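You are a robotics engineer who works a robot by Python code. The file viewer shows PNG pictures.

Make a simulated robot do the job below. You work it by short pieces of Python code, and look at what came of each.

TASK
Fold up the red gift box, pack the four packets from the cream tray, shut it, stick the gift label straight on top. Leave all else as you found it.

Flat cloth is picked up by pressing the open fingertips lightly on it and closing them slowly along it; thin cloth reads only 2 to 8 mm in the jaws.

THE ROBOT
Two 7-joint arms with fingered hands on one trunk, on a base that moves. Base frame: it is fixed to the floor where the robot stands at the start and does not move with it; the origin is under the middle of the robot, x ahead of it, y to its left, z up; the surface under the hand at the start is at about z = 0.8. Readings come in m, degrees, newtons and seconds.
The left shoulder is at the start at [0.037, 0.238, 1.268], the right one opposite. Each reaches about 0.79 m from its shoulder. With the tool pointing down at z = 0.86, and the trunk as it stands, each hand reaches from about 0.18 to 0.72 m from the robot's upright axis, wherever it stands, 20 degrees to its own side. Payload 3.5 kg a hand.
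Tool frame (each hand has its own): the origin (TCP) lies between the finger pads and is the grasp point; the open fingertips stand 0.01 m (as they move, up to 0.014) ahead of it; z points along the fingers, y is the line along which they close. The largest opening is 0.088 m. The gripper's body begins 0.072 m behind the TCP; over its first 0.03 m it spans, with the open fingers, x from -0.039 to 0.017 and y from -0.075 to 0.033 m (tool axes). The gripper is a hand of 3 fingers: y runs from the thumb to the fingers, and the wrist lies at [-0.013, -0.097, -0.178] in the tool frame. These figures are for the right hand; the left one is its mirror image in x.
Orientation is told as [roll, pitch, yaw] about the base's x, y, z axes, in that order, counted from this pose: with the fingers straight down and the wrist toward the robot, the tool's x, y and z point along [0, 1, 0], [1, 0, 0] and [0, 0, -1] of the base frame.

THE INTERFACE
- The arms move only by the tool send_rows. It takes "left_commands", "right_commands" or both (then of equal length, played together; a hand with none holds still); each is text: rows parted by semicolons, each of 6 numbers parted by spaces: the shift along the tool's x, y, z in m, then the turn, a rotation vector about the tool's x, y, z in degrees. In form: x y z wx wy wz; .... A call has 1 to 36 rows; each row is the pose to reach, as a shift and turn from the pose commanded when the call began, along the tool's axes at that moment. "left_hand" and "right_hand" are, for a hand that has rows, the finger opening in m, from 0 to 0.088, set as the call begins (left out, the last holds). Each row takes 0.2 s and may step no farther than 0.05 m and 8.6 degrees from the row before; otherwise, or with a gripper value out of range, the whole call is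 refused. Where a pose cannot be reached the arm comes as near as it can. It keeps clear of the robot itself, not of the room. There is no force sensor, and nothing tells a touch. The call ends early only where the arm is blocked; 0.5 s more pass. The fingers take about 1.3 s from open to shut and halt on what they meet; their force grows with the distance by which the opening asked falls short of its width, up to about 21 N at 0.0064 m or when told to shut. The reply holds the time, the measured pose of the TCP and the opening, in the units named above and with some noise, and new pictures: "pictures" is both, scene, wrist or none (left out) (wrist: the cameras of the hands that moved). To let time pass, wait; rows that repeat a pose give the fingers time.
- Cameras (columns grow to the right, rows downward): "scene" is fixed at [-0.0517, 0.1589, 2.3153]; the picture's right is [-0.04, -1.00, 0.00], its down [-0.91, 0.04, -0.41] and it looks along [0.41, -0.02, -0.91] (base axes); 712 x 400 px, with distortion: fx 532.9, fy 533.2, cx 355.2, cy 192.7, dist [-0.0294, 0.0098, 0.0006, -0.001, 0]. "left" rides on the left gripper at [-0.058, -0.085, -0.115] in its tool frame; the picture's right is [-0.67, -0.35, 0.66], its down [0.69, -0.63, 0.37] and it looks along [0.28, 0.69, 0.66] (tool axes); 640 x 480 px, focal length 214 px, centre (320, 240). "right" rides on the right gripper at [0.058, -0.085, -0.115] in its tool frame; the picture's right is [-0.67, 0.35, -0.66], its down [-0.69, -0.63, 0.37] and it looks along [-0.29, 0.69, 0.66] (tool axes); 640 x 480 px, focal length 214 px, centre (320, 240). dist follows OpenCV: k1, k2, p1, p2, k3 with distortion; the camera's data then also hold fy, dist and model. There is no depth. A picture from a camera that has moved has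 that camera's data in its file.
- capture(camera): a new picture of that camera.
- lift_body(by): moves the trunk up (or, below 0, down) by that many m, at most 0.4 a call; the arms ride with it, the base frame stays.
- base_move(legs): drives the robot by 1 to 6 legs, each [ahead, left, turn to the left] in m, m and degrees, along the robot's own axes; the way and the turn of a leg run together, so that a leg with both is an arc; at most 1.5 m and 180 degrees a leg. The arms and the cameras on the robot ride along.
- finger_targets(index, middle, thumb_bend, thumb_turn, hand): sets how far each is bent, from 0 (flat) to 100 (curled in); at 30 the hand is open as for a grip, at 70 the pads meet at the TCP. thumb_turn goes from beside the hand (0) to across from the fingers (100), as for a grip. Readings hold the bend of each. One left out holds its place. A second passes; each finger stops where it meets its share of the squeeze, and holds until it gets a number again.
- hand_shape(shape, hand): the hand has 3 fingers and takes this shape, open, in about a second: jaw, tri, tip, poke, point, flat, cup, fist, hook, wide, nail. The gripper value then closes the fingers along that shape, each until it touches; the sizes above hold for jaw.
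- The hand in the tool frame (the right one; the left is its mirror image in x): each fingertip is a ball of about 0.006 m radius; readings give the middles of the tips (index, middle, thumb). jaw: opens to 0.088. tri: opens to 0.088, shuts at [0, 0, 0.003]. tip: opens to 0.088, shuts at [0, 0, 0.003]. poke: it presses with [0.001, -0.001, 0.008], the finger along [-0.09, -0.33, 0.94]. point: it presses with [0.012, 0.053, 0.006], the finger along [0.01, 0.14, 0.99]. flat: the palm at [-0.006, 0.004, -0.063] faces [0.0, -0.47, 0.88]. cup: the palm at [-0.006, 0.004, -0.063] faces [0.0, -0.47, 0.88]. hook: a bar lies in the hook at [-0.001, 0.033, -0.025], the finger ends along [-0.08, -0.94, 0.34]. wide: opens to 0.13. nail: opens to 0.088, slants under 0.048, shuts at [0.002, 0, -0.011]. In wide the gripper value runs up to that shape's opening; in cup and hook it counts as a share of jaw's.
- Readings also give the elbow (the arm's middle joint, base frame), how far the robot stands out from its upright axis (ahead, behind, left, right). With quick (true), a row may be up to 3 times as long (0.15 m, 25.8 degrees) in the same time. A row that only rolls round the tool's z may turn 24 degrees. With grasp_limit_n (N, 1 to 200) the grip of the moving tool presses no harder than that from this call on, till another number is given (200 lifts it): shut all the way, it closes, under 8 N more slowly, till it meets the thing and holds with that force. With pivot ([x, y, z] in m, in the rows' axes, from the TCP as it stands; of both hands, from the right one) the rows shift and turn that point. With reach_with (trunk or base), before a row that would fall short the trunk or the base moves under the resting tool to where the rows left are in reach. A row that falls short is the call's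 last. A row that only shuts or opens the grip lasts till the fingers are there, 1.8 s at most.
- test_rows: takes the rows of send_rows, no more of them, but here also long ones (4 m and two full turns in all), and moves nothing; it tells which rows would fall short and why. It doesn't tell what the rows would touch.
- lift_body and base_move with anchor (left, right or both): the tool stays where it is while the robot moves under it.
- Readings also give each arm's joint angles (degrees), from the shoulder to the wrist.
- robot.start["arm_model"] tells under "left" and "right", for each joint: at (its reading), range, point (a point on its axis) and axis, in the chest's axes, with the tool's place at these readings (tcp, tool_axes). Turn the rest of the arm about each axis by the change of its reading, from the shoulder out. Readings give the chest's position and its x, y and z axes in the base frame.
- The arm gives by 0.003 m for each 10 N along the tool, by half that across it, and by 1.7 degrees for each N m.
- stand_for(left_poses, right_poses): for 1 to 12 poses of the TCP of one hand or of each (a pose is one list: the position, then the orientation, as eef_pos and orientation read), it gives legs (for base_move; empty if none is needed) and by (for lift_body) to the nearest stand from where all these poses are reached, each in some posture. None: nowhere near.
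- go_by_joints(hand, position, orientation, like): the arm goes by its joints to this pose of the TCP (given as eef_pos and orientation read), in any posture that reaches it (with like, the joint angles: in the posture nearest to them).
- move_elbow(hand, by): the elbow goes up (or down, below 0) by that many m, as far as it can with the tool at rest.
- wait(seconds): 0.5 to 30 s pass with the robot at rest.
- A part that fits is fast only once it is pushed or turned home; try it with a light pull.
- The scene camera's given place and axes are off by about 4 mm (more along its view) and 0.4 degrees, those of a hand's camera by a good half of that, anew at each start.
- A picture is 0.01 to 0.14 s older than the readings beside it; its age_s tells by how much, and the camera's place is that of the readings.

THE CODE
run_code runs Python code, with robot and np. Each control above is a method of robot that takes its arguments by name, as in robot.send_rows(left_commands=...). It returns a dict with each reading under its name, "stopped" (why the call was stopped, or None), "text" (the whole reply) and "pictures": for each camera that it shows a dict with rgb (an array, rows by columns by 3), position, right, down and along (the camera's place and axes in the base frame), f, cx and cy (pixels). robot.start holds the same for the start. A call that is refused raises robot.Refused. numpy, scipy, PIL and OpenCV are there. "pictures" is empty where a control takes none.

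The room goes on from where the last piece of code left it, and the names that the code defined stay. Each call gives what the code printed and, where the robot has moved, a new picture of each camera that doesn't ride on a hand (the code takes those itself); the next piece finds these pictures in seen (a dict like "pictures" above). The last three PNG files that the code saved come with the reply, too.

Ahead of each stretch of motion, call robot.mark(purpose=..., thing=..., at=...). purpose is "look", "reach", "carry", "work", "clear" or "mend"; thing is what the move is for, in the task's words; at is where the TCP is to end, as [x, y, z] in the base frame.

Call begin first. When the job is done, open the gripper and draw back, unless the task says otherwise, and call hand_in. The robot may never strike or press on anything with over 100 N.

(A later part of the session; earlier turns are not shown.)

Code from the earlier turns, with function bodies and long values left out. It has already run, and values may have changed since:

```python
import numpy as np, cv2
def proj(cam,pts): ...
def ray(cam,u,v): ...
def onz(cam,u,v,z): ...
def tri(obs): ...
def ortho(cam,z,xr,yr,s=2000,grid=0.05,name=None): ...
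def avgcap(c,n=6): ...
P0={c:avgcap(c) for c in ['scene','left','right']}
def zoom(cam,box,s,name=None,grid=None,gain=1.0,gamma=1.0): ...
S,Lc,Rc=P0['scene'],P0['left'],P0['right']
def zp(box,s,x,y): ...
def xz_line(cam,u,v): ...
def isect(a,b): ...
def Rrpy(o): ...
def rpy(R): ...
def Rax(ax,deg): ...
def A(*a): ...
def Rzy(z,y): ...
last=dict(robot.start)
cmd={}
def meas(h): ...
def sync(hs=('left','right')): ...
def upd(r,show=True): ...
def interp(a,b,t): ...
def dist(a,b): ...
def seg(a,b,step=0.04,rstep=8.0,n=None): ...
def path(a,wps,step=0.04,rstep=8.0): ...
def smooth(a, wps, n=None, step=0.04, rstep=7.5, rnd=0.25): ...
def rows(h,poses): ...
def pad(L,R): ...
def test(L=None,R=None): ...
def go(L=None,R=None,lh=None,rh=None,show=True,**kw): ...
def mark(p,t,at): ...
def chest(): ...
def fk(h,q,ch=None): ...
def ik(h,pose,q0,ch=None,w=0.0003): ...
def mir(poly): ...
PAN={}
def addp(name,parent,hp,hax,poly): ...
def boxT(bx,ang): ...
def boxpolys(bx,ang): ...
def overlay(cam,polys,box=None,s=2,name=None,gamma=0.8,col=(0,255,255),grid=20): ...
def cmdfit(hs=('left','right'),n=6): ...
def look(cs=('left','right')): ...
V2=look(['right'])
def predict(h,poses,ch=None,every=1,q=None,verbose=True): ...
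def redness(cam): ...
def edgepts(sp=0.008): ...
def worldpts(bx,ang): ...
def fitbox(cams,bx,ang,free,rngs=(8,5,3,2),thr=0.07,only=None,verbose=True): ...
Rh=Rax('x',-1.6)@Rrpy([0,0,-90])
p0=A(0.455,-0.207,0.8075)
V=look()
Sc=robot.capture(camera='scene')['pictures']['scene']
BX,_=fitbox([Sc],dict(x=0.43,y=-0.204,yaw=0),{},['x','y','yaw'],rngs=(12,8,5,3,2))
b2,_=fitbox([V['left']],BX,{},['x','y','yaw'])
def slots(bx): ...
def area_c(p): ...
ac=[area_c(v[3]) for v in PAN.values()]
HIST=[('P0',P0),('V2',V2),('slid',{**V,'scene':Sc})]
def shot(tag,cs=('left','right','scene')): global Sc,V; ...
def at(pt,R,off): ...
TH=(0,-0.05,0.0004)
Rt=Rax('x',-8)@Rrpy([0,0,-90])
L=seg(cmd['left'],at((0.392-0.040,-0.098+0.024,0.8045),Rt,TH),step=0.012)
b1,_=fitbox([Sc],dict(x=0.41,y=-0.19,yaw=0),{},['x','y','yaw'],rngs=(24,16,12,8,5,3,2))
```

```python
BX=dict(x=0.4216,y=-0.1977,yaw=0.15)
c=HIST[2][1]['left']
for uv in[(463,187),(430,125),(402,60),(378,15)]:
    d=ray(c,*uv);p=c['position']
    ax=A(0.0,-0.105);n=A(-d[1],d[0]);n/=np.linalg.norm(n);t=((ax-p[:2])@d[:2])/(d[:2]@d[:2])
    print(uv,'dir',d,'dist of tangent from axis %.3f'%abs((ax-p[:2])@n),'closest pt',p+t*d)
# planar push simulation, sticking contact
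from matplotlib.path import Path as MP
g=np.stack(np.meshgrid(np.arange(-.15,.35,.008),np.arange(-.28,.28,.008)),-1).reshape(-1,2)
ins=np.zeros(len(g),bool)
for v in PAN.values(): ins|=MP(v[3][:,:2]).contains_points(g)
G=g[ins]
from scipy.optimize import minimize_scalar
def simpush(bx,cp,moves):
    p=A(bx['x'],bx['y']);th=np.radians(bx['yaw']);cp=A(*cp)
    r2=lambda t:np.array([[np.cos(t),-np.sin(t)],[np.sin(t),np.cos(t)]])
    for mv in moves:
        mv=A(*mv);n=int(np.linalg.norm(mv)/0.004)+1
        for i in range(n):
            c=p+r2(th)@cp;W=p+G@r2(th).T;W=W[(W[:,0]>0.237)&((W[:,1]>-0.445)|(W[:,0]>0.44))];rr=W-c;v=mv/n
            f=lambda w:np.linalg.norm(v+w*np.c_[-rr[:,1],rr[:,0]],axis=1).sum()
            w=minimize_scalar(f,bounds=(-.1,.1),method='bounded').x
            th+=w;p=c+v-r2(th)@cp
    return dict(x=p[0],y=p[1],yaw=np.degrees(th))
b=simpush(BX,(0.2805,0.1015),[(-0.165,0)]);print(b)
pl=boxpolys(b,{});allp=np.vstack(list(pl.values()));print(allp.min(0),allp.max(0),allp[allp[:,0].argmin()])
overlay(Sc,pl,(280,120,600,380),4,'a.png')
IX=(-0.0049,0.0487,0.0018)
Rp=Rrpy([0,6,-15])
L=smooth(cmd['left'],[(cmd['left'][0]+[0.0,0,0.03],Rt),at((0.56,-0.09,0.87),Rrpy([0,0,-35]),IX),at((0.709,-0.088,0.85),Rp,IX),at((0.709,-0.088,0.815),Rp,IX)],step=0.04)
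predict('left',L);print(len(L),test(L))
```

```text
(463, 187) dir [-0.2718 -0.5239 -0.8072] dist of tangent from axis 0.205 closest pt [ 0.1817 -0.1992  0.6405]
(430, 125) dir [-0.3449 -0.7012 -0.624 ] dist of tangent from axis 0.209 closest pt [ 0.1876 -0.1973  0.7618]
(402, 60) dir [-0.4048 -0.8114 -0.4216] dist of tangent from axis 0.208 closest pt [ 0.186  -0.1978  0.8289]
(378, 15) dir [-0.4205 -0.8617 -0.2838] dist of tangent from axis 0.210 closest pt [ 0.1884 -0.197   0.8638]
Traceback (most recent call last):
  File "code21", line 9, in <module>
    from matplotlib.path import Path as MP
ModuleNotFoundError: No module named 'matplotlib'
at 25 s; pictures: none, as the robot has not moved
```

```python
g=np.stack(np.meshgrid(np.arange(-.15,.35,.008),np.arange(-.28,.28,.008)),-1).reshape(-1,2)
ins=np.zeros(len(g),bool)
for v in PAN.values():
    cn=v[3][:,:2].astype(np.float32);ins|=np.array([cv2.pointPolygonTest(cn,(float(x),float(y)),False)>=0 for x,y in g])
G=g[ins]
from scipy.optimize import minimize_scalar
def simpush(bx,cp,moves):
    p=A(bx['x'],bx['y']);th=np.radians(bx['yaw']);cp=A(*cp)
    r2=lambda t:np.array([[np.cos(t),-np.sin(t)],[np.sin(t),np.cos(t)]])
    for mv in moves:
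        mv=A(*mv);n=int(np.linalg.norm(mv)/0.004)+1
        for i in range(n):
            c=p+r2(th)@cp;W=p+G@r2(th).T;W=W[(W[:,0]>0.237)&((W[:,1]>-0.445)|(W[:,0]>0.44))];rr=W-c;v=mv/n
            f=lambda w:np.linalg.norm(v+w*np.c_[-rr[:,1],rr[:,0]],axis=1).sum()
            w=minimize_scalar(f,bounds=(-.1,.1),method='bounded').x
            th+=w;p=c+v-r2(th)@cp
    return dict(x=p[0],y=p[1],yaw=np.degrees(th))
for d in(0.07,0.13,0.165):
    b=simpush(BX,(0.2805,0.1015),[(-d,0)]);pl=boxpolys(b,{});allp=np.vstack(list(pl.values()));print(d,b,allp.min(0),allp[allp[:,0].argmin()])
    if d==0.13: overlay(Sc,pl,(280,120,600,380),4,'a.png')
zoom(V['left'],(0,0,640,480),2,'l.png',20,gamma=0.4)
IX=(-0.0049,0.0487,0.0018)
Rp=Rrpy([0,6,-15])
L=smooth(cmd['left'],[(cmd['left'][0]+[0.0,0,0.03],Rt),at((0.56,-0.09,0.87),Rrpy([0,0,-35]),IX),at((0.709,-0.088,0.85),Rp,IX),at((0.709,-0.088,0.815),Rp,IX)],step=0.04)
predict('left',L);print(len(L),test(L))
```

```text
0.07 {'x': np.float64(0.36412152575339096), 'y': np.float64(-0.22704449183463493), 'yaw': np.float64(6.280946177534487)} [ 0.2079 -0.5059  0.8015] [ 0.2079 -0.1333  0.8015]
0.13 {'x': np.float64(0.32164249059527233), 'y': np.float64(-0.25790692157730555), 'yaw': np.float64(13.101526961940786)} [ 0.1515 -0.5384  0.8015] [ 0.1515 -0.1445  0.8015]
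0.165 {'x': np.float64(0.3020062347279743), 'y': np.float64(-0.27941910266009695), 'yaw': np.float64(18.180720529640393)} [ 0.1225 -0.5586  0.8015] [ 0.1225 -0.1815  0.8015]
left max err 0.0mm 0.0deg elbow z min 0.995 end [0.363 0.132 1.042] wrist z 0.996 1.047 q [ 76.  19. -58.  50.  69. -69.  51.]
13 every row is in reach
left fingertips at the last pose, as now bent (base frame): [[0.709, -0.088, 0.815], [0.713, -0.073, 0.814], [0.614, -0.058, 0.827]]
at 25 s; pictures: scene, a.png, l.png
```

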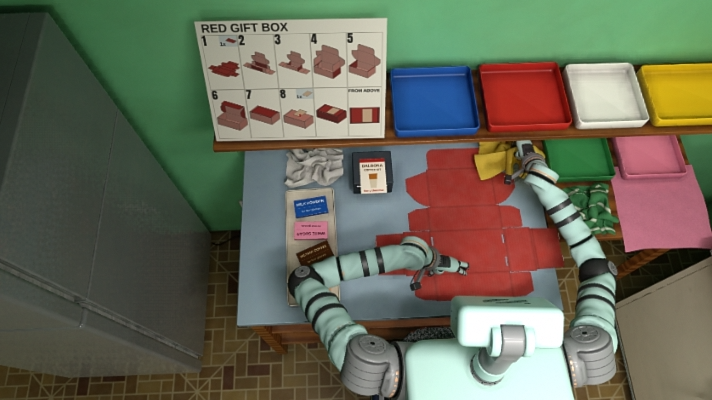

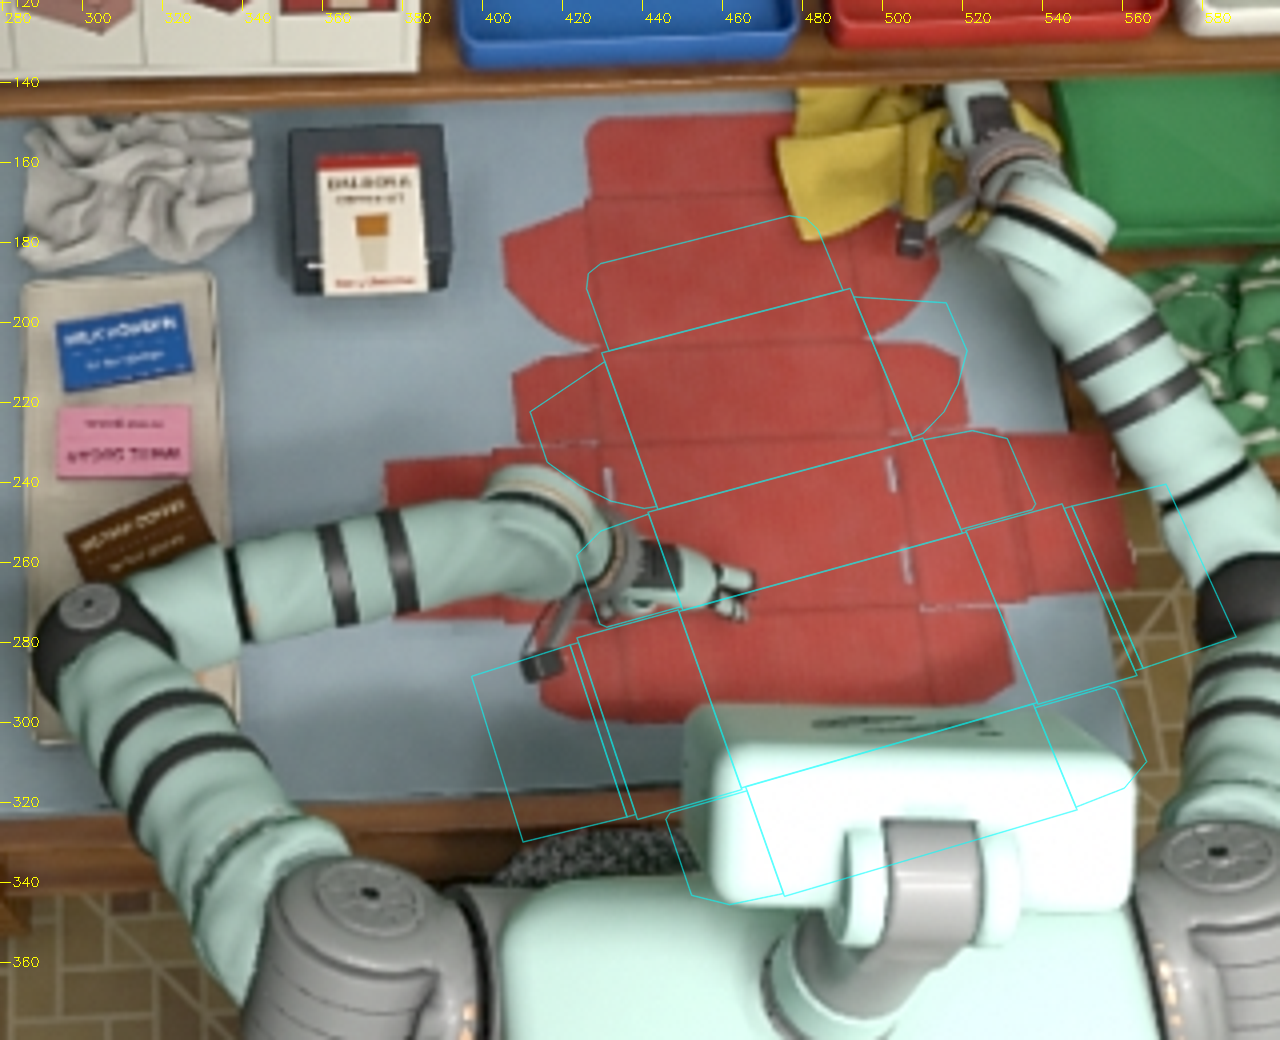

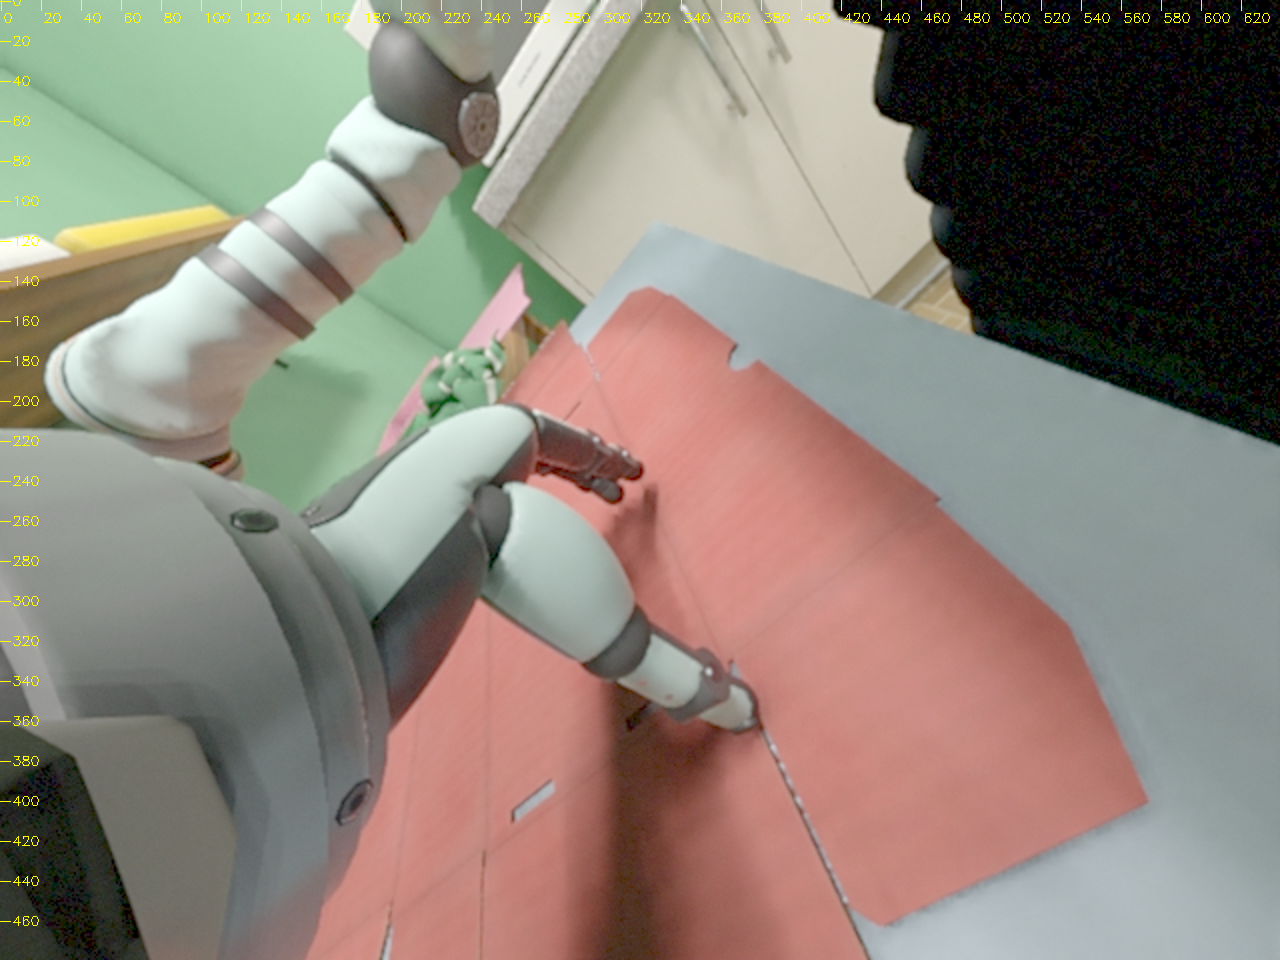

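```python
L=smooth(cmd['left'],[(cmd['left'][0]+[0.0,0,0.03],Rt),at((0.56,-0.09,0.87),Rrpy([0,0,-35]),IX),at((0.709,-0.088,0.85),Rp,IX),at((0.709,-0.088,0.805),Rp,IX)],step=0.035)
mark('mend','red gift box: fingers behind the edge of its lid',L[-1][0])
go(L);shot('behind lid')
def tips(h):
    p,R=meas(h);return np.array(last[h+'_fingertips'])@R.T+p
print(tips('left'))
overlay(V['left'],boxpolys(BX,{}),(200,140,440,380),5,'l.png');
```

```text
t 28.2 stopped None
left [ 0.6647 -0.0719  0.8153] [  0.    5.6 -14.8] err mm [ 1.  -1.1  3.4] 0.4deg gap 0.0875 [30.0, 30.0, 30.0, 97.0] q [75.8, 19.1, -58.0, 50.0, 67.6, -68.0, 51.3] elb [0.3616, 0.1342, 1.038]
right [ 0.712  -0.3566  0.896 ] [  0.1 -25.    0.1] err mm [ 0.  -1.6  1. ] 0.2deg gap 0.0013 [69.0, 68.0, 61.0, 100.0] q [50.3, 37.9, -26.3, 79.2, 32.0, -57.1, 53.0] elb [0.2845, -0.485, 0.977]
  | left joints allow a turn about the tool's z of: [30.0, -40.0]
[[ 0.7101 -0.089   0.8088]
 [ 0.7155 -0.075   0.8076]
 [ 0.6163 -0.0594  0.8195]]
at 29 s; pictures: scene, l.png
```

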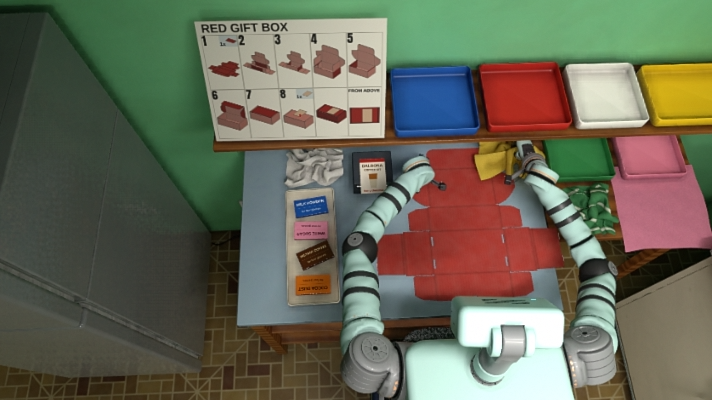

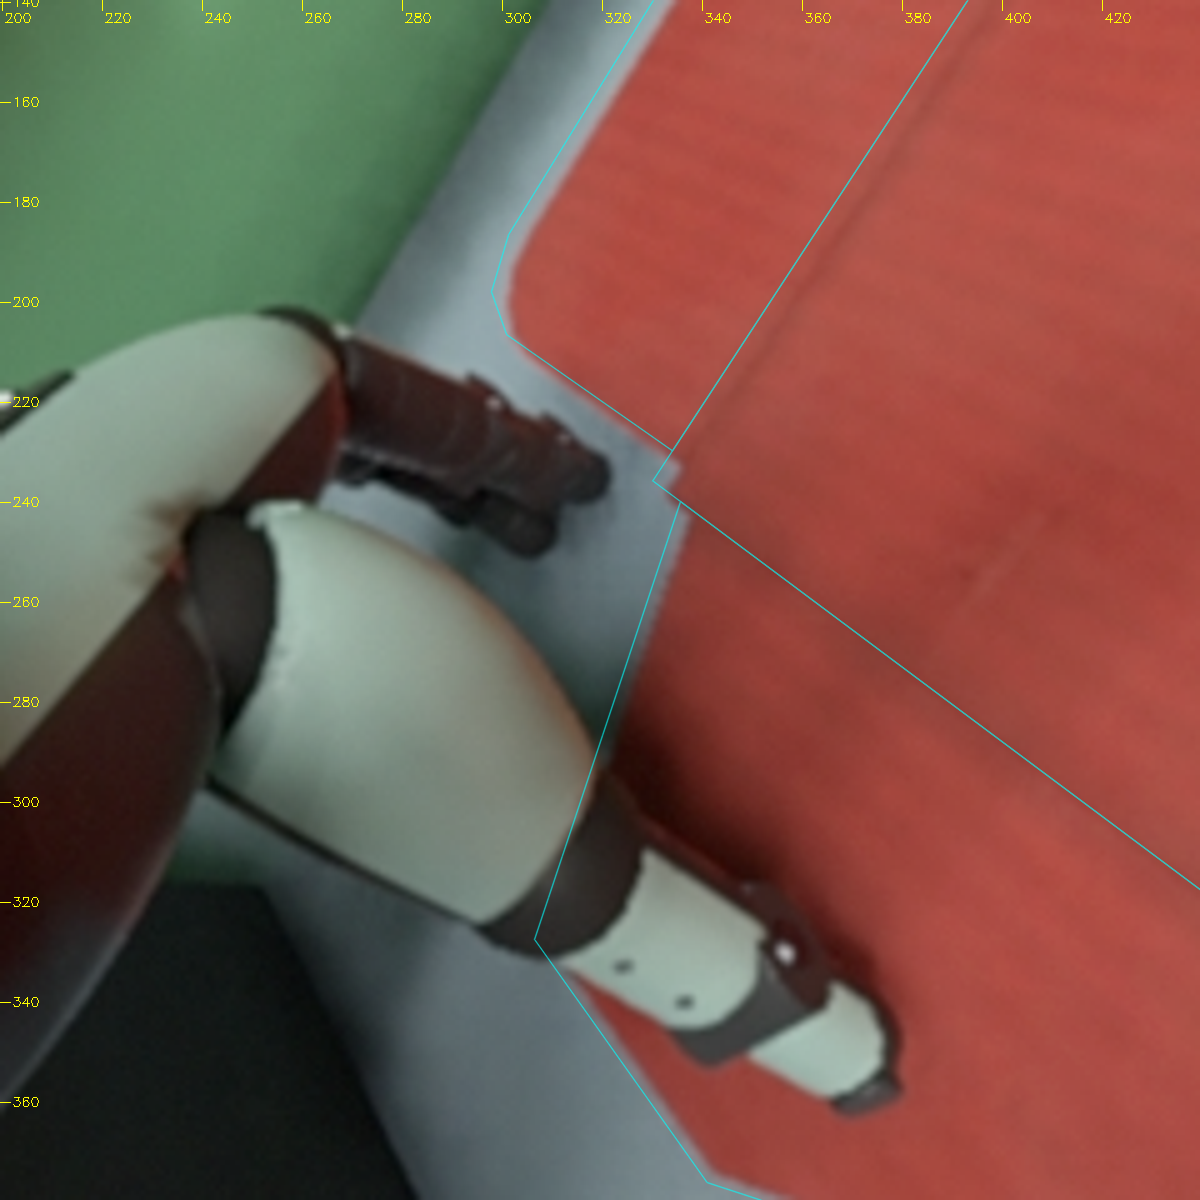

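```python
Rp=Rrpy([5,5,-15])
L=path(cmd['left'],[at((0.705,-0.0925,0.8066),Rp,IX),at((0.698,-0.0965,0.8066),Rp,IX),at((0.640,-0.0975,0.8066),Rp,IX)],step=0.012)
mark('work','red gift box (flat), drawn from under the cloth',L[-1][0])
go(L);shot('pull2');print(tips('left'))
b=simpush(BX,(0.2805,0.1015),[(-0.06,0)])
b1,_=fitbox([Sc],b,{},['x','y','yaw'],rngs=(24,16,12,8,5,3,2))
overlay(Sc,boxpolys(b1,{}),(280,120,600,380),4,'a.png');zoom(V['left'],(200,140,440,380),5,'l.png',gamma=0.7);
```

```text
t 30.4 stopped None
left [ 0.595  -0.0793  0.8143] [  5.3   4.5 -14.7] err mm [0.5 1.1 1.2] 0.6deg gap 0.0874 [30.0, 30.0, 30.0, 97.0] q [70.8, 26.1, -62.8, 77.2, 61.7, -83.0, 73.8] elb [0.3526, 0.178, 1.0228]
right [ 0.7116 -0.3567  0.8953] [  0.1 -24.9   0.1] err mm [-0.4 -1.7  0.3] 0.2deg gap 0.0013 [69.0, 68.0, 61.0, 100.0] q [50.4, 37.9, -26.3, 79.3, 32.1, -57.3, 53.1] elb [0.2845, -0.485, 0.977]
  | left joints allow a turn about the tool's z of: [80.0, -80.0]
[[ 0.6415 -0.0958  0.8084]
 [ 0.6465 -0.082   0.808 ]
 [ 0.5465 -0.0668  0.8175]]
fit {'x': 0.3918, 'y': -0.2118, 'yaw': 2.8603} {} n [143] med 0.24
at 30 s; pictures: scene, a.png, l.png
```

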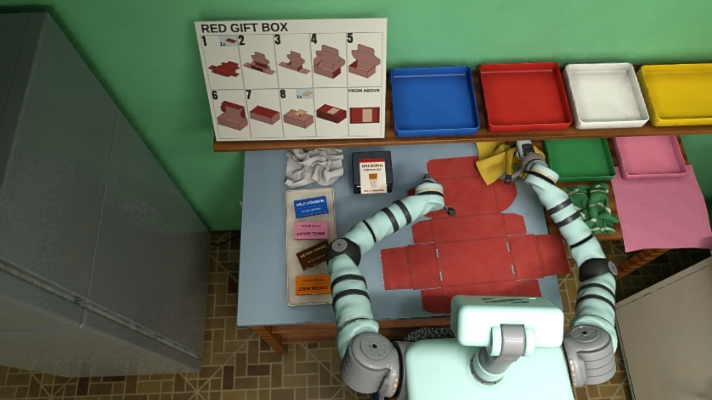

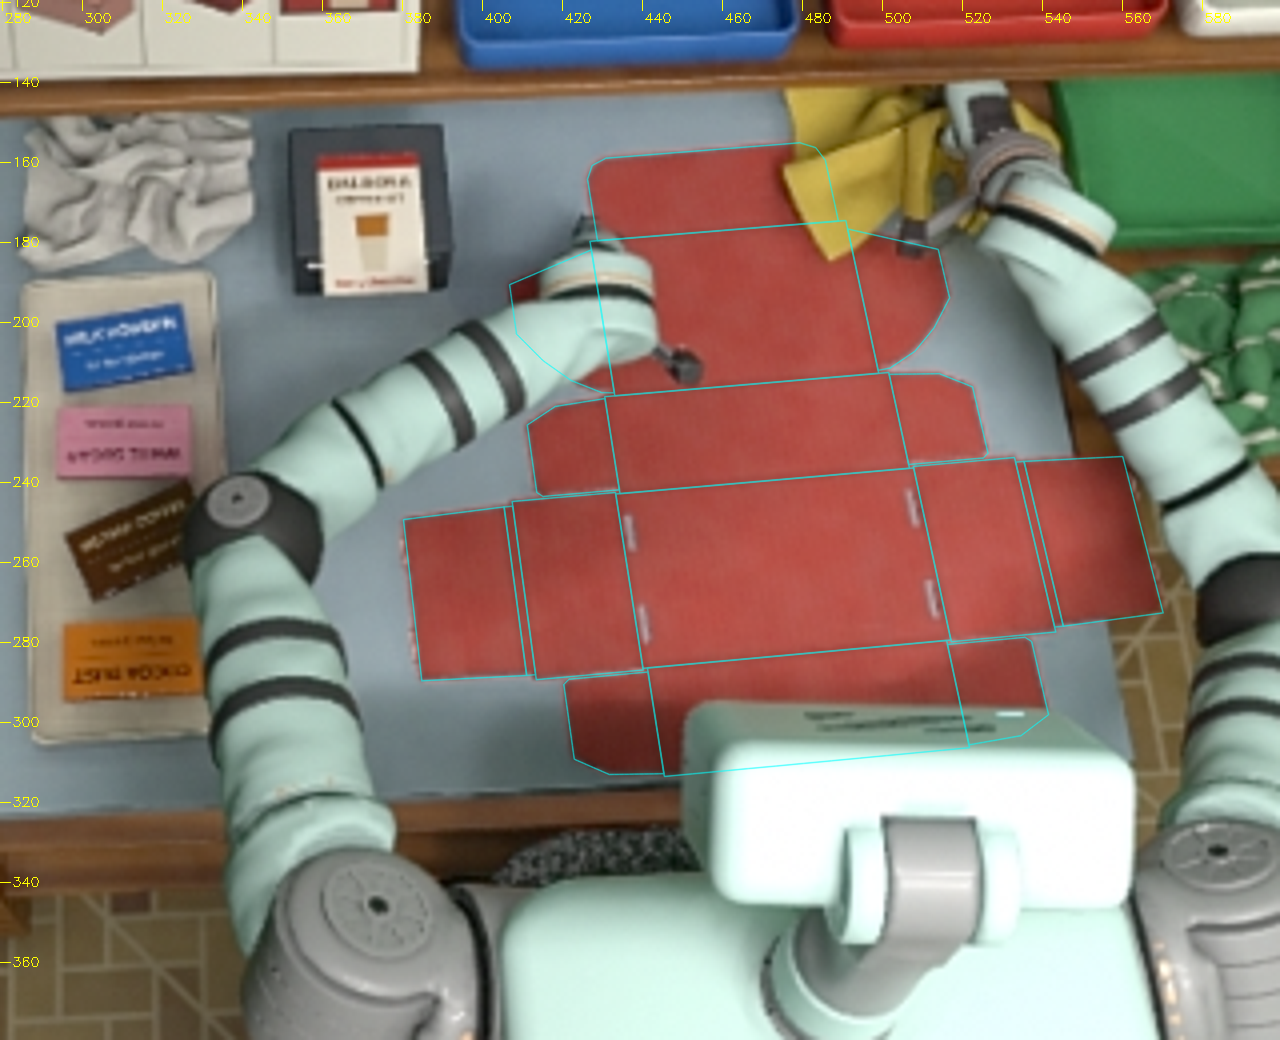

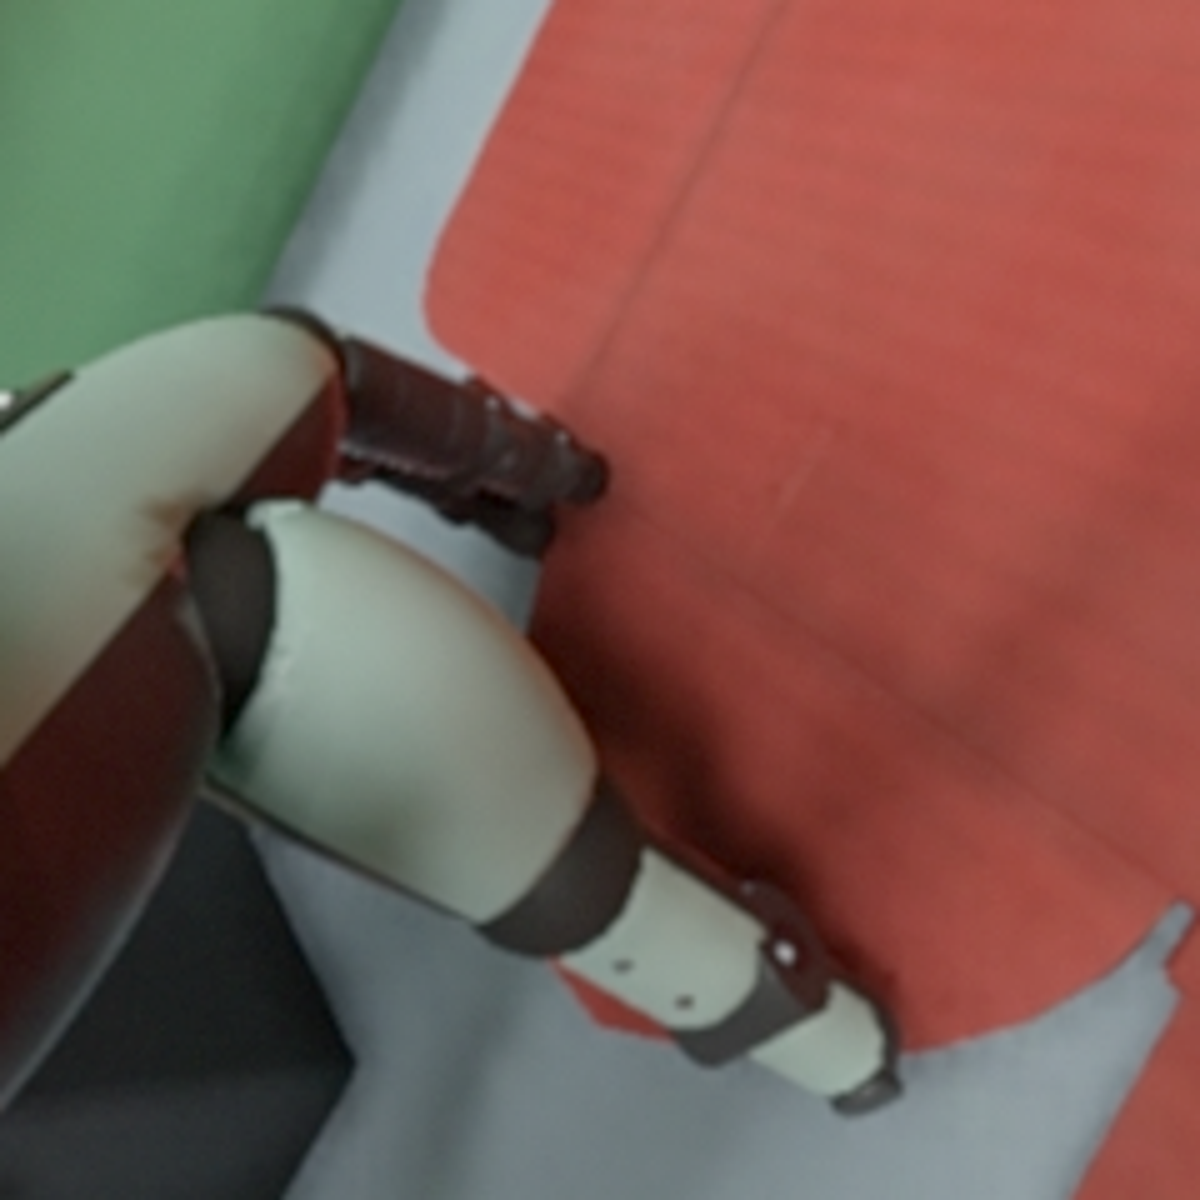

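```python
MD=(0.0095,0.0493,0.0030)
pm=cmd['left'][0]+cmd['left'][1]@A(*MD);print(pm)
Rp=Rrpy([-3,6,-15])
L=path(cmd['left'],[at((pm[0]-0.002,pm[1],0.8060),Rp,MD),at((pm[0]-0.032,pm[1],0.8060),Rp,MD)],step=0.01)
mark('work','red gift box (flat), drawn from under the cloth',L[-1][0])
go(L);shot('pull3');print(tips('left'))
b=simpush(b1,(0.263,0.116),[(-0.03,0)]);print(b)
b1,_=fitbox([Sc],b,{},['x','y','yaw'],rngs=(24,16,12,8,5,3,2))
overlay(Sc,boxpolys(b1,{}),(280,120,600,380),4,'a.png');zoom(V['left'],(260,190,400,380),7,'l.png',gamma=0.55);
```

```text
[ 0.6443 -0.0837  0.8066]
t 31.9 stopped None
left [ 0.5644 -0.0788  0.8169] [ -2.9   5.5 -15. ] err mm [1.5 1.3 2.3] 0.5deg gap 0.0857 [31.0, 30.0, 30.0, 97.0] q [66.3, 30.9, -60.0, 86.5, 64.2, -81.4, 76.8] elb [0.3378, 0.2067, 1.0101]
right [ 0.7114 -0.3567  0.8953] [  0.1 -24.9   0.1] err mm [-0.6 -1.7  0.3] 0.2deg gap 0.0013 [69.0, 68.0, 61.0, 100.0] q [50.4, 37.9, -26.3, 79.3, 32.1, -57.2, 53.0] elb [0.2845, -0.485, 0.977]
  | left joints allow a turn about the tool's z of: [90.0, -100.0]
[[ 0.6106 -0.0965  0.8108]
 [ 0.6151 -0.0825  0.8088]
 [ 0.516  -0.0662  0.821 ]]
{'x': np.float64(0.3694558313160533), 'y': np.float64(-0.22600274057013972), 'yaw': np.float64(6.08007476020649)}
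fit {'x': 0.3662, 'y': -0.2274, 'yaw': 5.8533} {} n [144] med 0.24
at 32 s; pictures: scene, a.png, l.png
```

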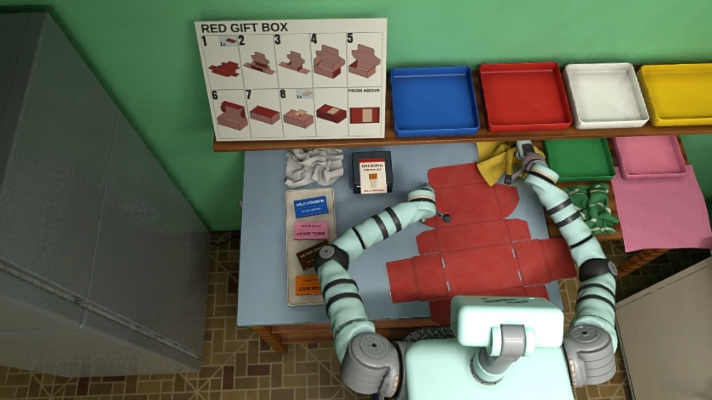

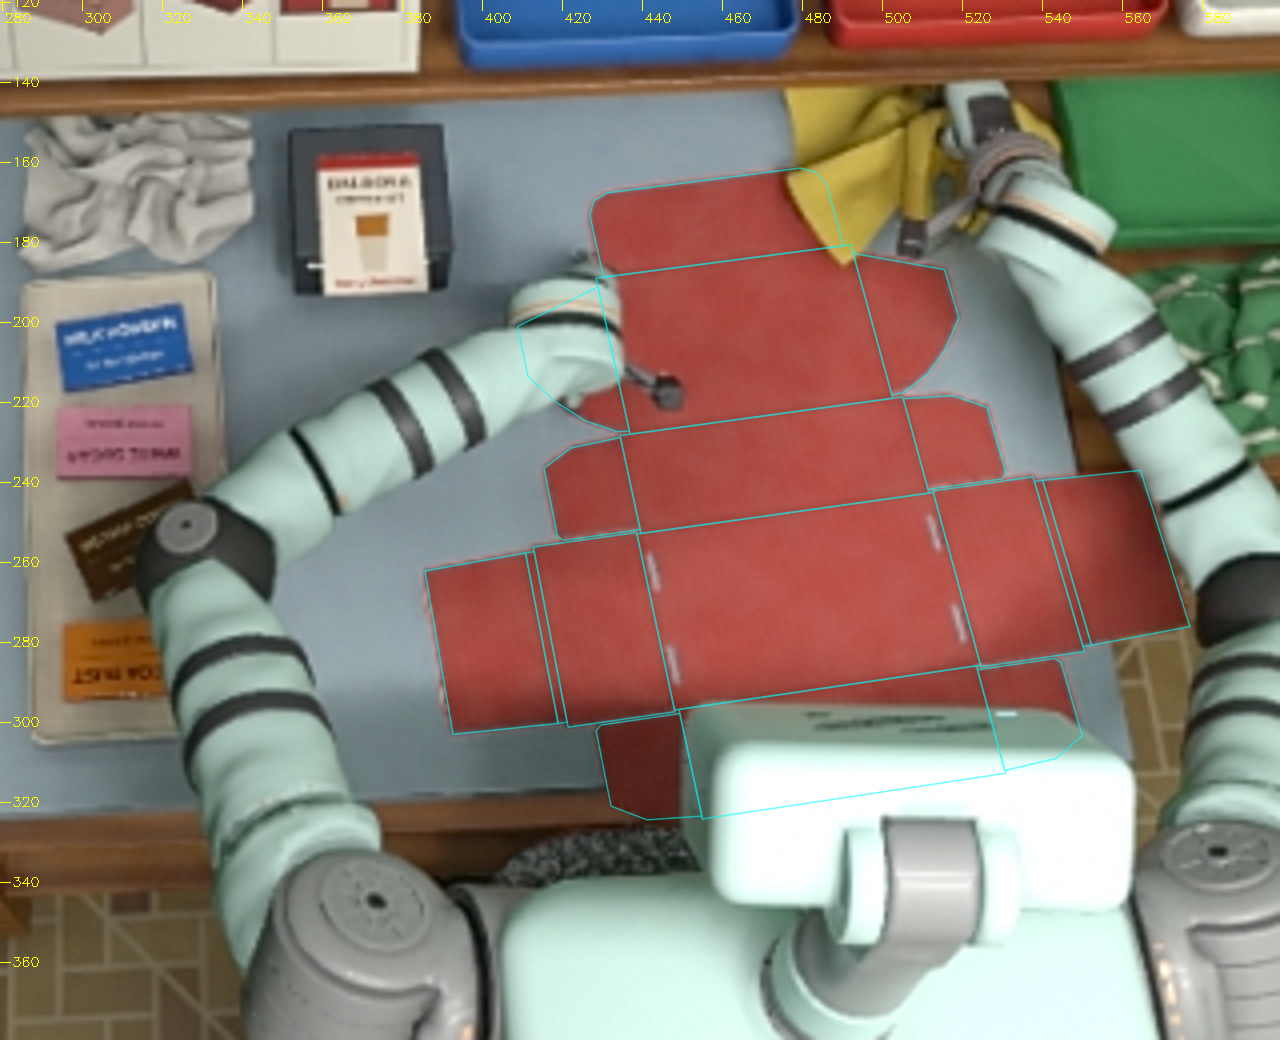

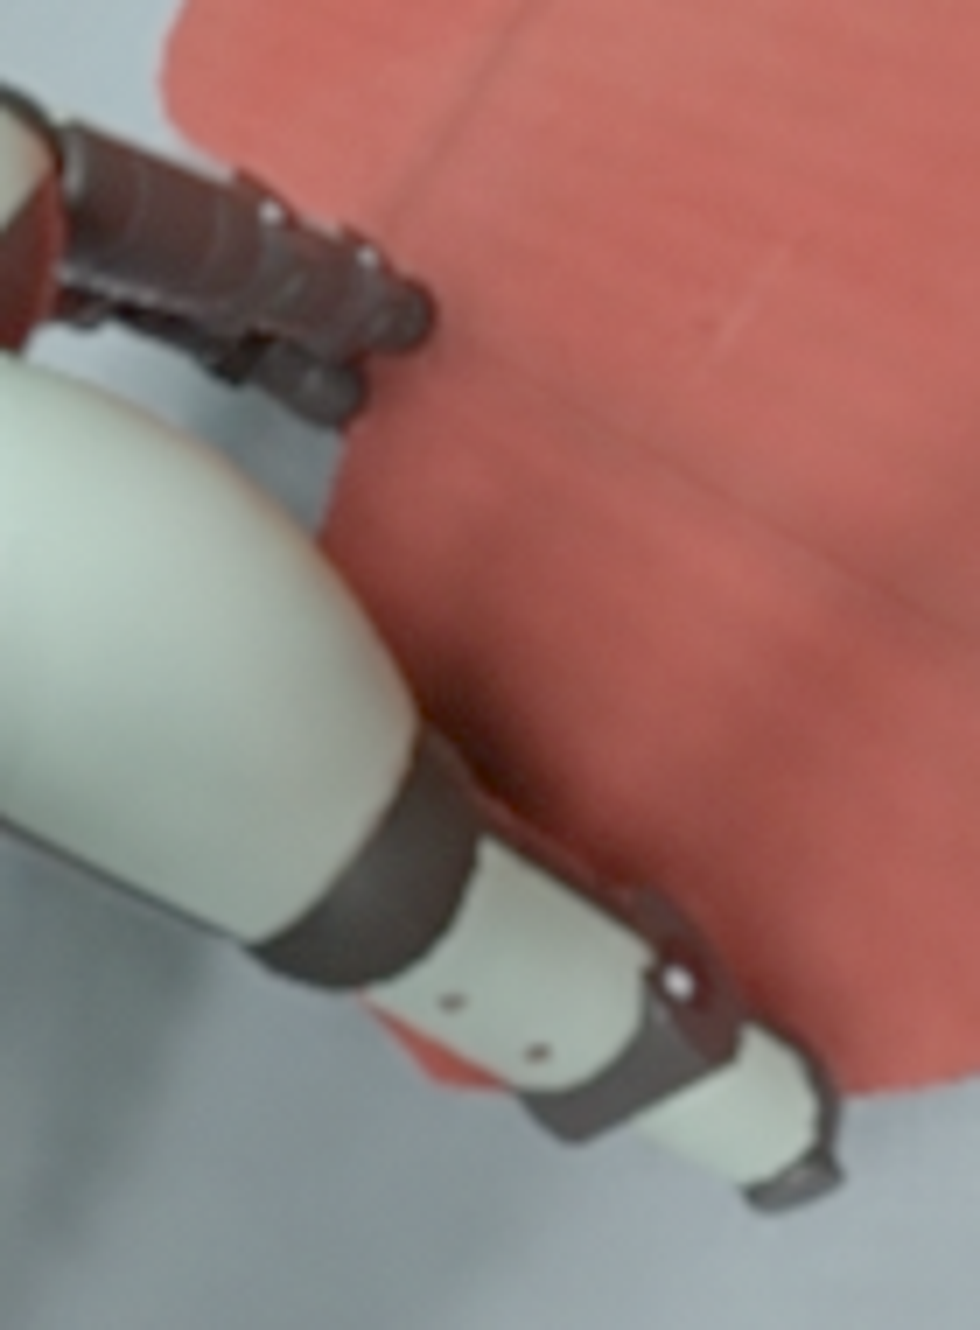

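```python
mark('work','red gift box (flat), drawn from under the cloth',cmd['left'][0]+[-0.05,0,0])
r=robot.base_move(legs=[[-0.05,0,0]],anchor='right');upd(r,False);cmdfit();upd(r);print(last['robot x, y, heading'],last['chest position'])
shot('pull4');print(tips('left'))
b=simpush(b1,(0.263,0.116),[(-0.05,0)]);print(b)
b1,_=fitbox([Sc],b,{},['x','y','yaw'],rngs=(24,16,12,8,5,3,2))
overlay(Sc,boxpolys(b1,{}),(280,120,600,380),4,'a.png');zoom(V['right'],(0,0,640,480),2,'r.png',gamma=0.7);
```

```text
left cmd [ 0.5141 -0.0782  0.8156] [ -2.94   5.56 -14.98] vs tracked [-48.8   1.9   1. ] 0.44
right cmd [ 0.7115 -0.3543  0.8956] [  0.04 -24.88   0.12] vs tracked [-0.5  0.7  0.6] 0.19
t 33.9 stopped None
left [ 0.5144 -0.078   0.8164] [ -2.9   5.6 -15. ] err mm [0.3 0.2 0.8] 0.1deg gap 0.085 [31.0, 31.0, 30.0, 97.0] q [66.3, 30.9, -60.1, 86.5, 64.3, -81.5, 76.7] elb [0.2874, 0.2072, 1.0104]
right [ 0.7121 -0.356   0.8944] [  0.1 -24.9   0.2] err mm [ 0.6 -1.7 -1.2] 0.1deg gap 0.0013 [68.0, 68.0, 61.0, 100.0] q [59.7, 33.9, -28.9, 60.7, 33.0, -47.4, 45.5] elb [0.2727, -0.454, 1.0045]
[-0.0463, -0.1085, 0.2] [-0.0302, -0.1067, 1.136]
[[ 0.5612 -0.0956  0.8095]
 [ 0.5629 -0.0821  0.8077]
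 [ 0.466  -0.0654  0.8206]]
{'x': np.float64(0.3333412970826528), 'y': np.float64(-0.2539385888788829), 'yaw': np.float64(12.156173358923478)}
fit {'x': 0.3261, 'y': -0.2459, 'yaw': 10.4252} {} n [124] med 0.22
at 34 s; pictures: scene, a.png, r.png
```

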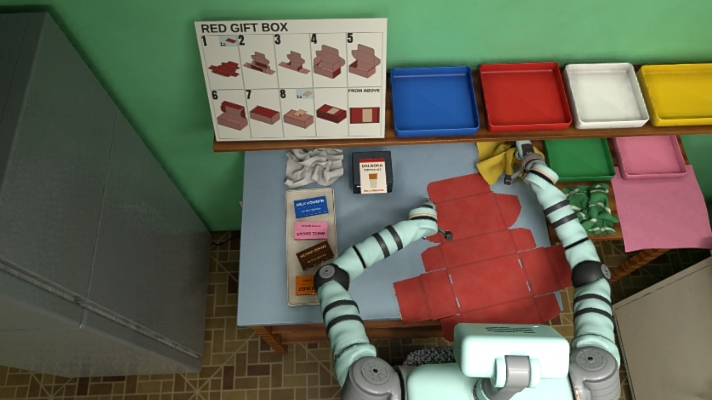

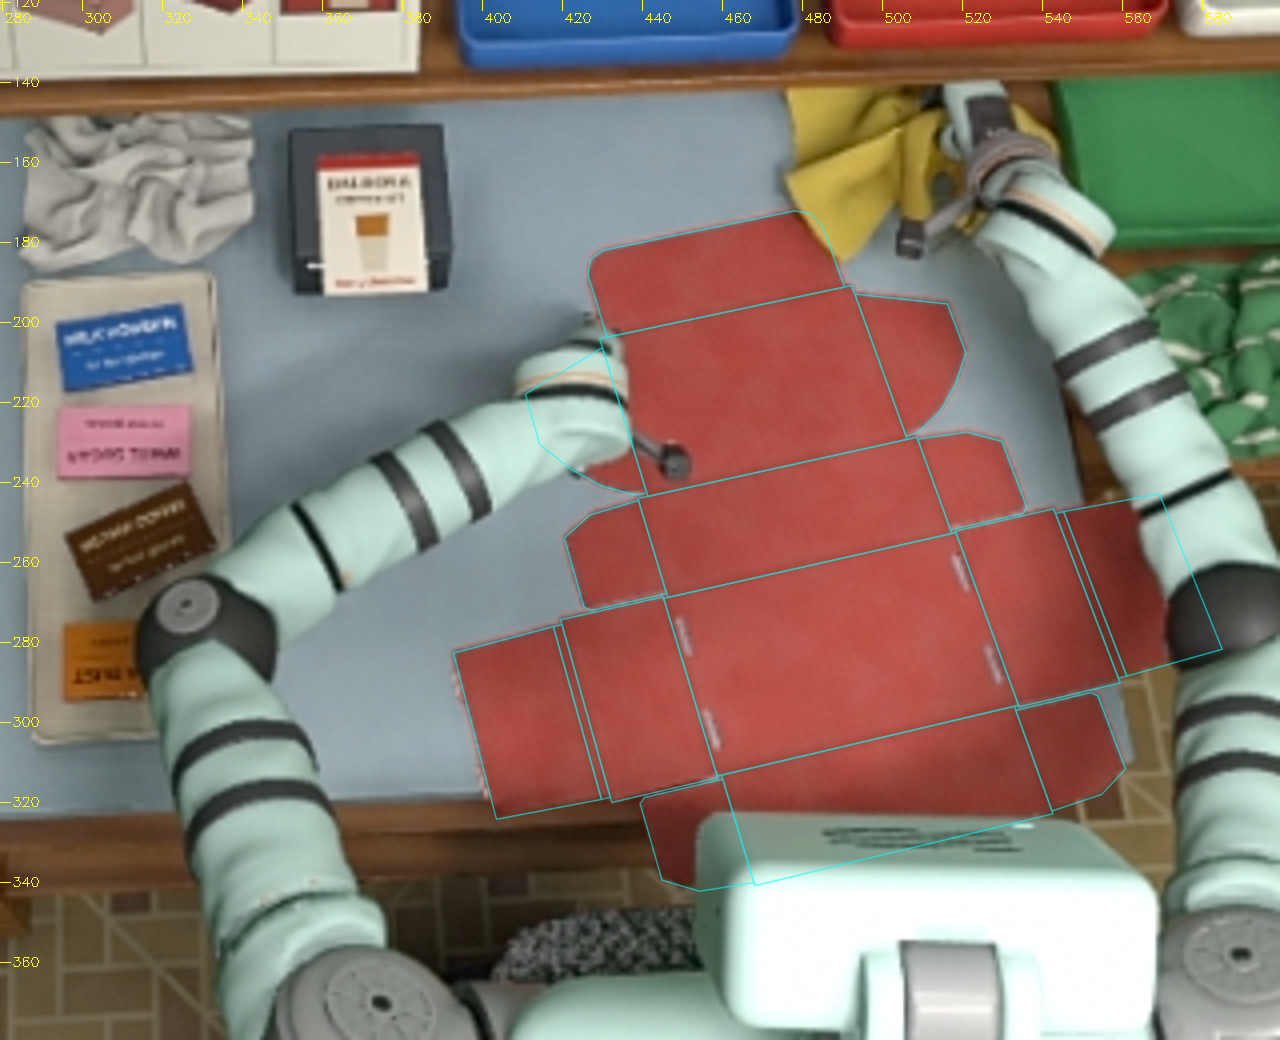

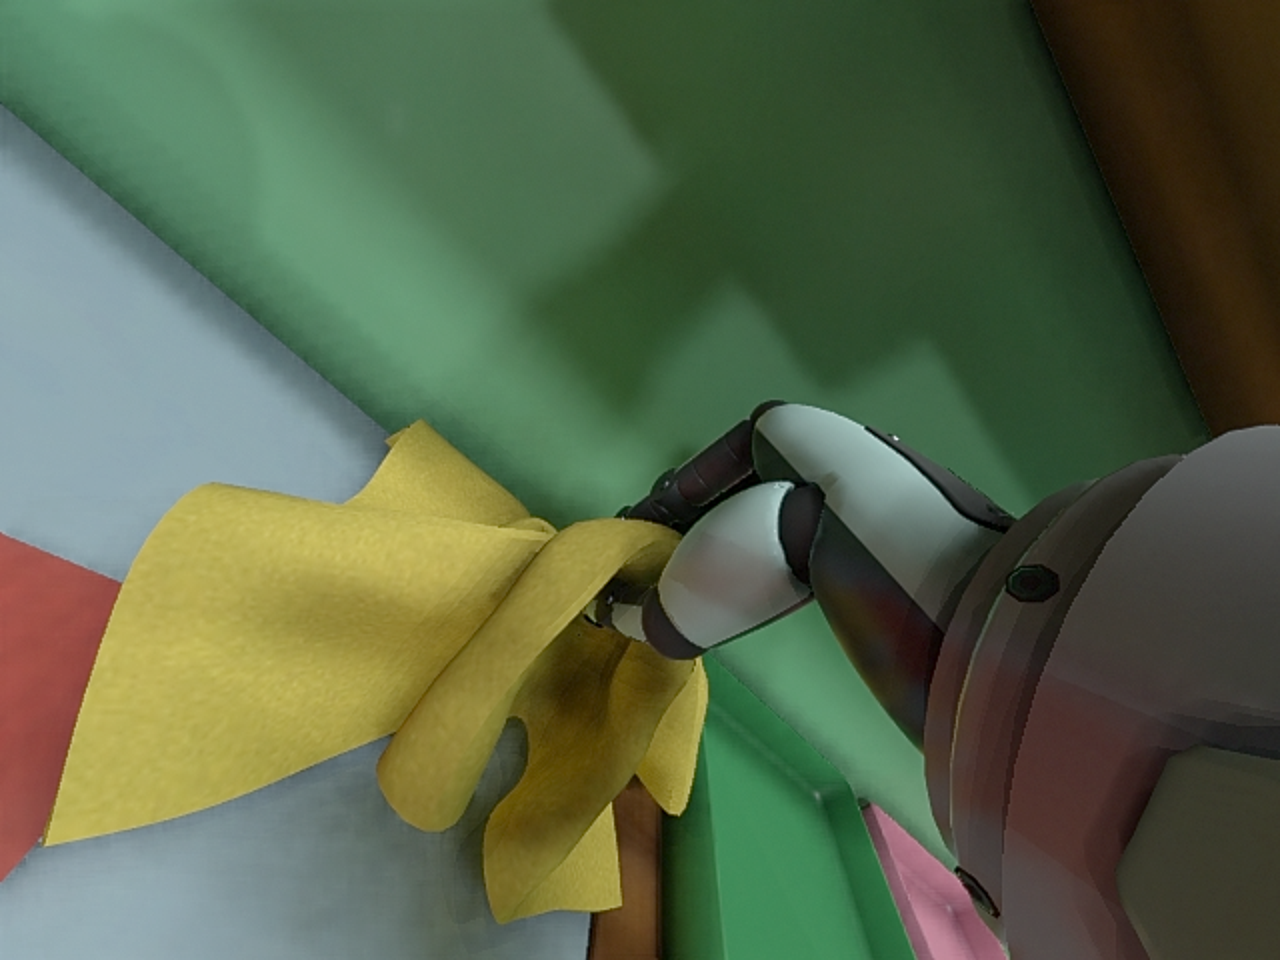

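```python
Rd=Rrpy([0,-18,0])
R=smooth(cmd['right'],[(A(0.706,-0.349,0.86),Rrpy([0,-21,0])),(A(0.703,-0.345,0.828),Rd)],step=0.018)
predict('right',R);print(test(R=R))
mark('carry','yellow cloth, back on its place',R[-1][0])
go(R=R)
mark('clear','yellow cloth',[0.66,-0.36,0.9])
go(R=[cmd['right']]*2+seg(cmd['right'],(A(0.70,-0.345,0.836),Rd),n=2),rh=0.055)
R=smooth(cmd['right'],[(A(0.685,-0.348,0.885),Rd),(A(0.56,-0.39,0.90),Rrpy([0,-5,5]))],step=0.035)
go(R=R,rh=0.07);shot('cloth down')
ortho(Sc,0.81,(0.55,0.84),(-0.52,-0.15),3000,grid=0.02,name='a.png');zoom(V['right'],(0,0,640,480),2,'r.png',gamma=0.7);
def yellowc(c):
    a=c['rgb'].astype(int);m=(a[...,0]>90)&(a[...,1]>0.75*a[...,0])&(a[...,2]<0.5*a[...,1]);m[:139]=0;m[:,:440]=0;m[:,560:]=0;m[215:]=0
    v,u=np.nonzero(m);return onz(c,u.mean(),v.mean(),0.812),m.sum()
print(yellowc(S),yellowc(Sc))
```

```text
right max err 0.0mm 0.0deg elbow z min 0.993 end [ 0.278 -0.426  0.993] wrist z 0.967 1.009 q [ 61.  29. -32.  49.  35. -44.  42.]
every row is in reach
right fingertips at the last pose, as now bent (base frame): [[0.708, -0.339, 0.825], [0.71, -0.354, 0.825], [0.689, -0.347, 0.821]]
t 35.3 stopped None
left [ 0.5144 -0.0782  0.8167] [ -2.9   5.6 -15. ] err mm [0.3 0.  1.1] 0.1deg gap 0.0853 [31.0, 30.0, 30.0, 97.0] q [66.3, 30.9, -60.0, 86.5, 64.4, -81.5, 76.7] elb [0.2886, 0.2071, 1.0128]
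right [ 0.7043 -0.3462  0.8292] [  0.1 -18.1   0.1] err mm [ 1.3 -1.2  1.2] 0.2deg gap 0.0016 [69.0, 68.0, 61.0, 100.0] q [60.1, 29.3, -31.2, 50.8, 34.8, -44.4, 41.7] elb [0.2751, -0.4266, 0.9924]
  | right joints allow a turn about the tool's z of: [50.0, -10.0]
t 38.0 stopped None
left [ 0.5146 -0.0781  0.8165] [ -2.9   5.6 -14.9] err mm [0.5 0.1 0.9] 0.1deg gap 0.0853 [31.0, 30.0, 30.0, 97.0] q [66.3, 30.9, -60.0, 86.6, 64.4, -81.6, 76.9] elb [0.2886, 0.2071, 1.0128]
right [ 0.6997 -0.3462  0.835 ] [  0.  -18.    0.2] err mm [-0.3 -1.2 -1. ] 0.2deg gap 0.0575 [45.0, 45.0, 43.0, 99.0] q [59.4, 30.3, -30.6, 53.7, 35.2, -46.8, 42.6] elb [0.2715, -0.4355, 0.9938]
  | right joints allow a turn about the tool's z of: [60.0, -20.0]
t 39.8 stopped None
left [ 0.5136 -0.0782  0.8156] [ -2.9   5.7 -15. ] err mm [-0.5  0.  -0. ] 0.1deg gap 0.0844 [31.0, 31.0, 30.0, 97.0] q [66.3, 30.8, -60.0, 86.4, 64.4, -81.5, 76.7] elb [0.2886, 0.2071, 1.0128]
right [ 0.5588 -0.3914  0.8988] [ 0.2 -5.1  4.8] err mm [-1.2 -1.4 -1.2] 0.3deg gap 0.0727 [38.0, 38.0, 36.0, 99.0] q [44.6, 50.7, -22.3, 96.3, 65.4, -83.7, 53.1] elb [0.2012, -0.5454, 0.9952]
  | right joints allow a turn about the tool's z of: [130.0, -110.0]
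(array([ 0.7037, -0.3415,  0.812 ]), np.int64(2818)) (array([ 0.7093, -0.3405,  0.812 ]), np.int64(2528))
at 40 s; pictures: scene, a.png, r.png
```

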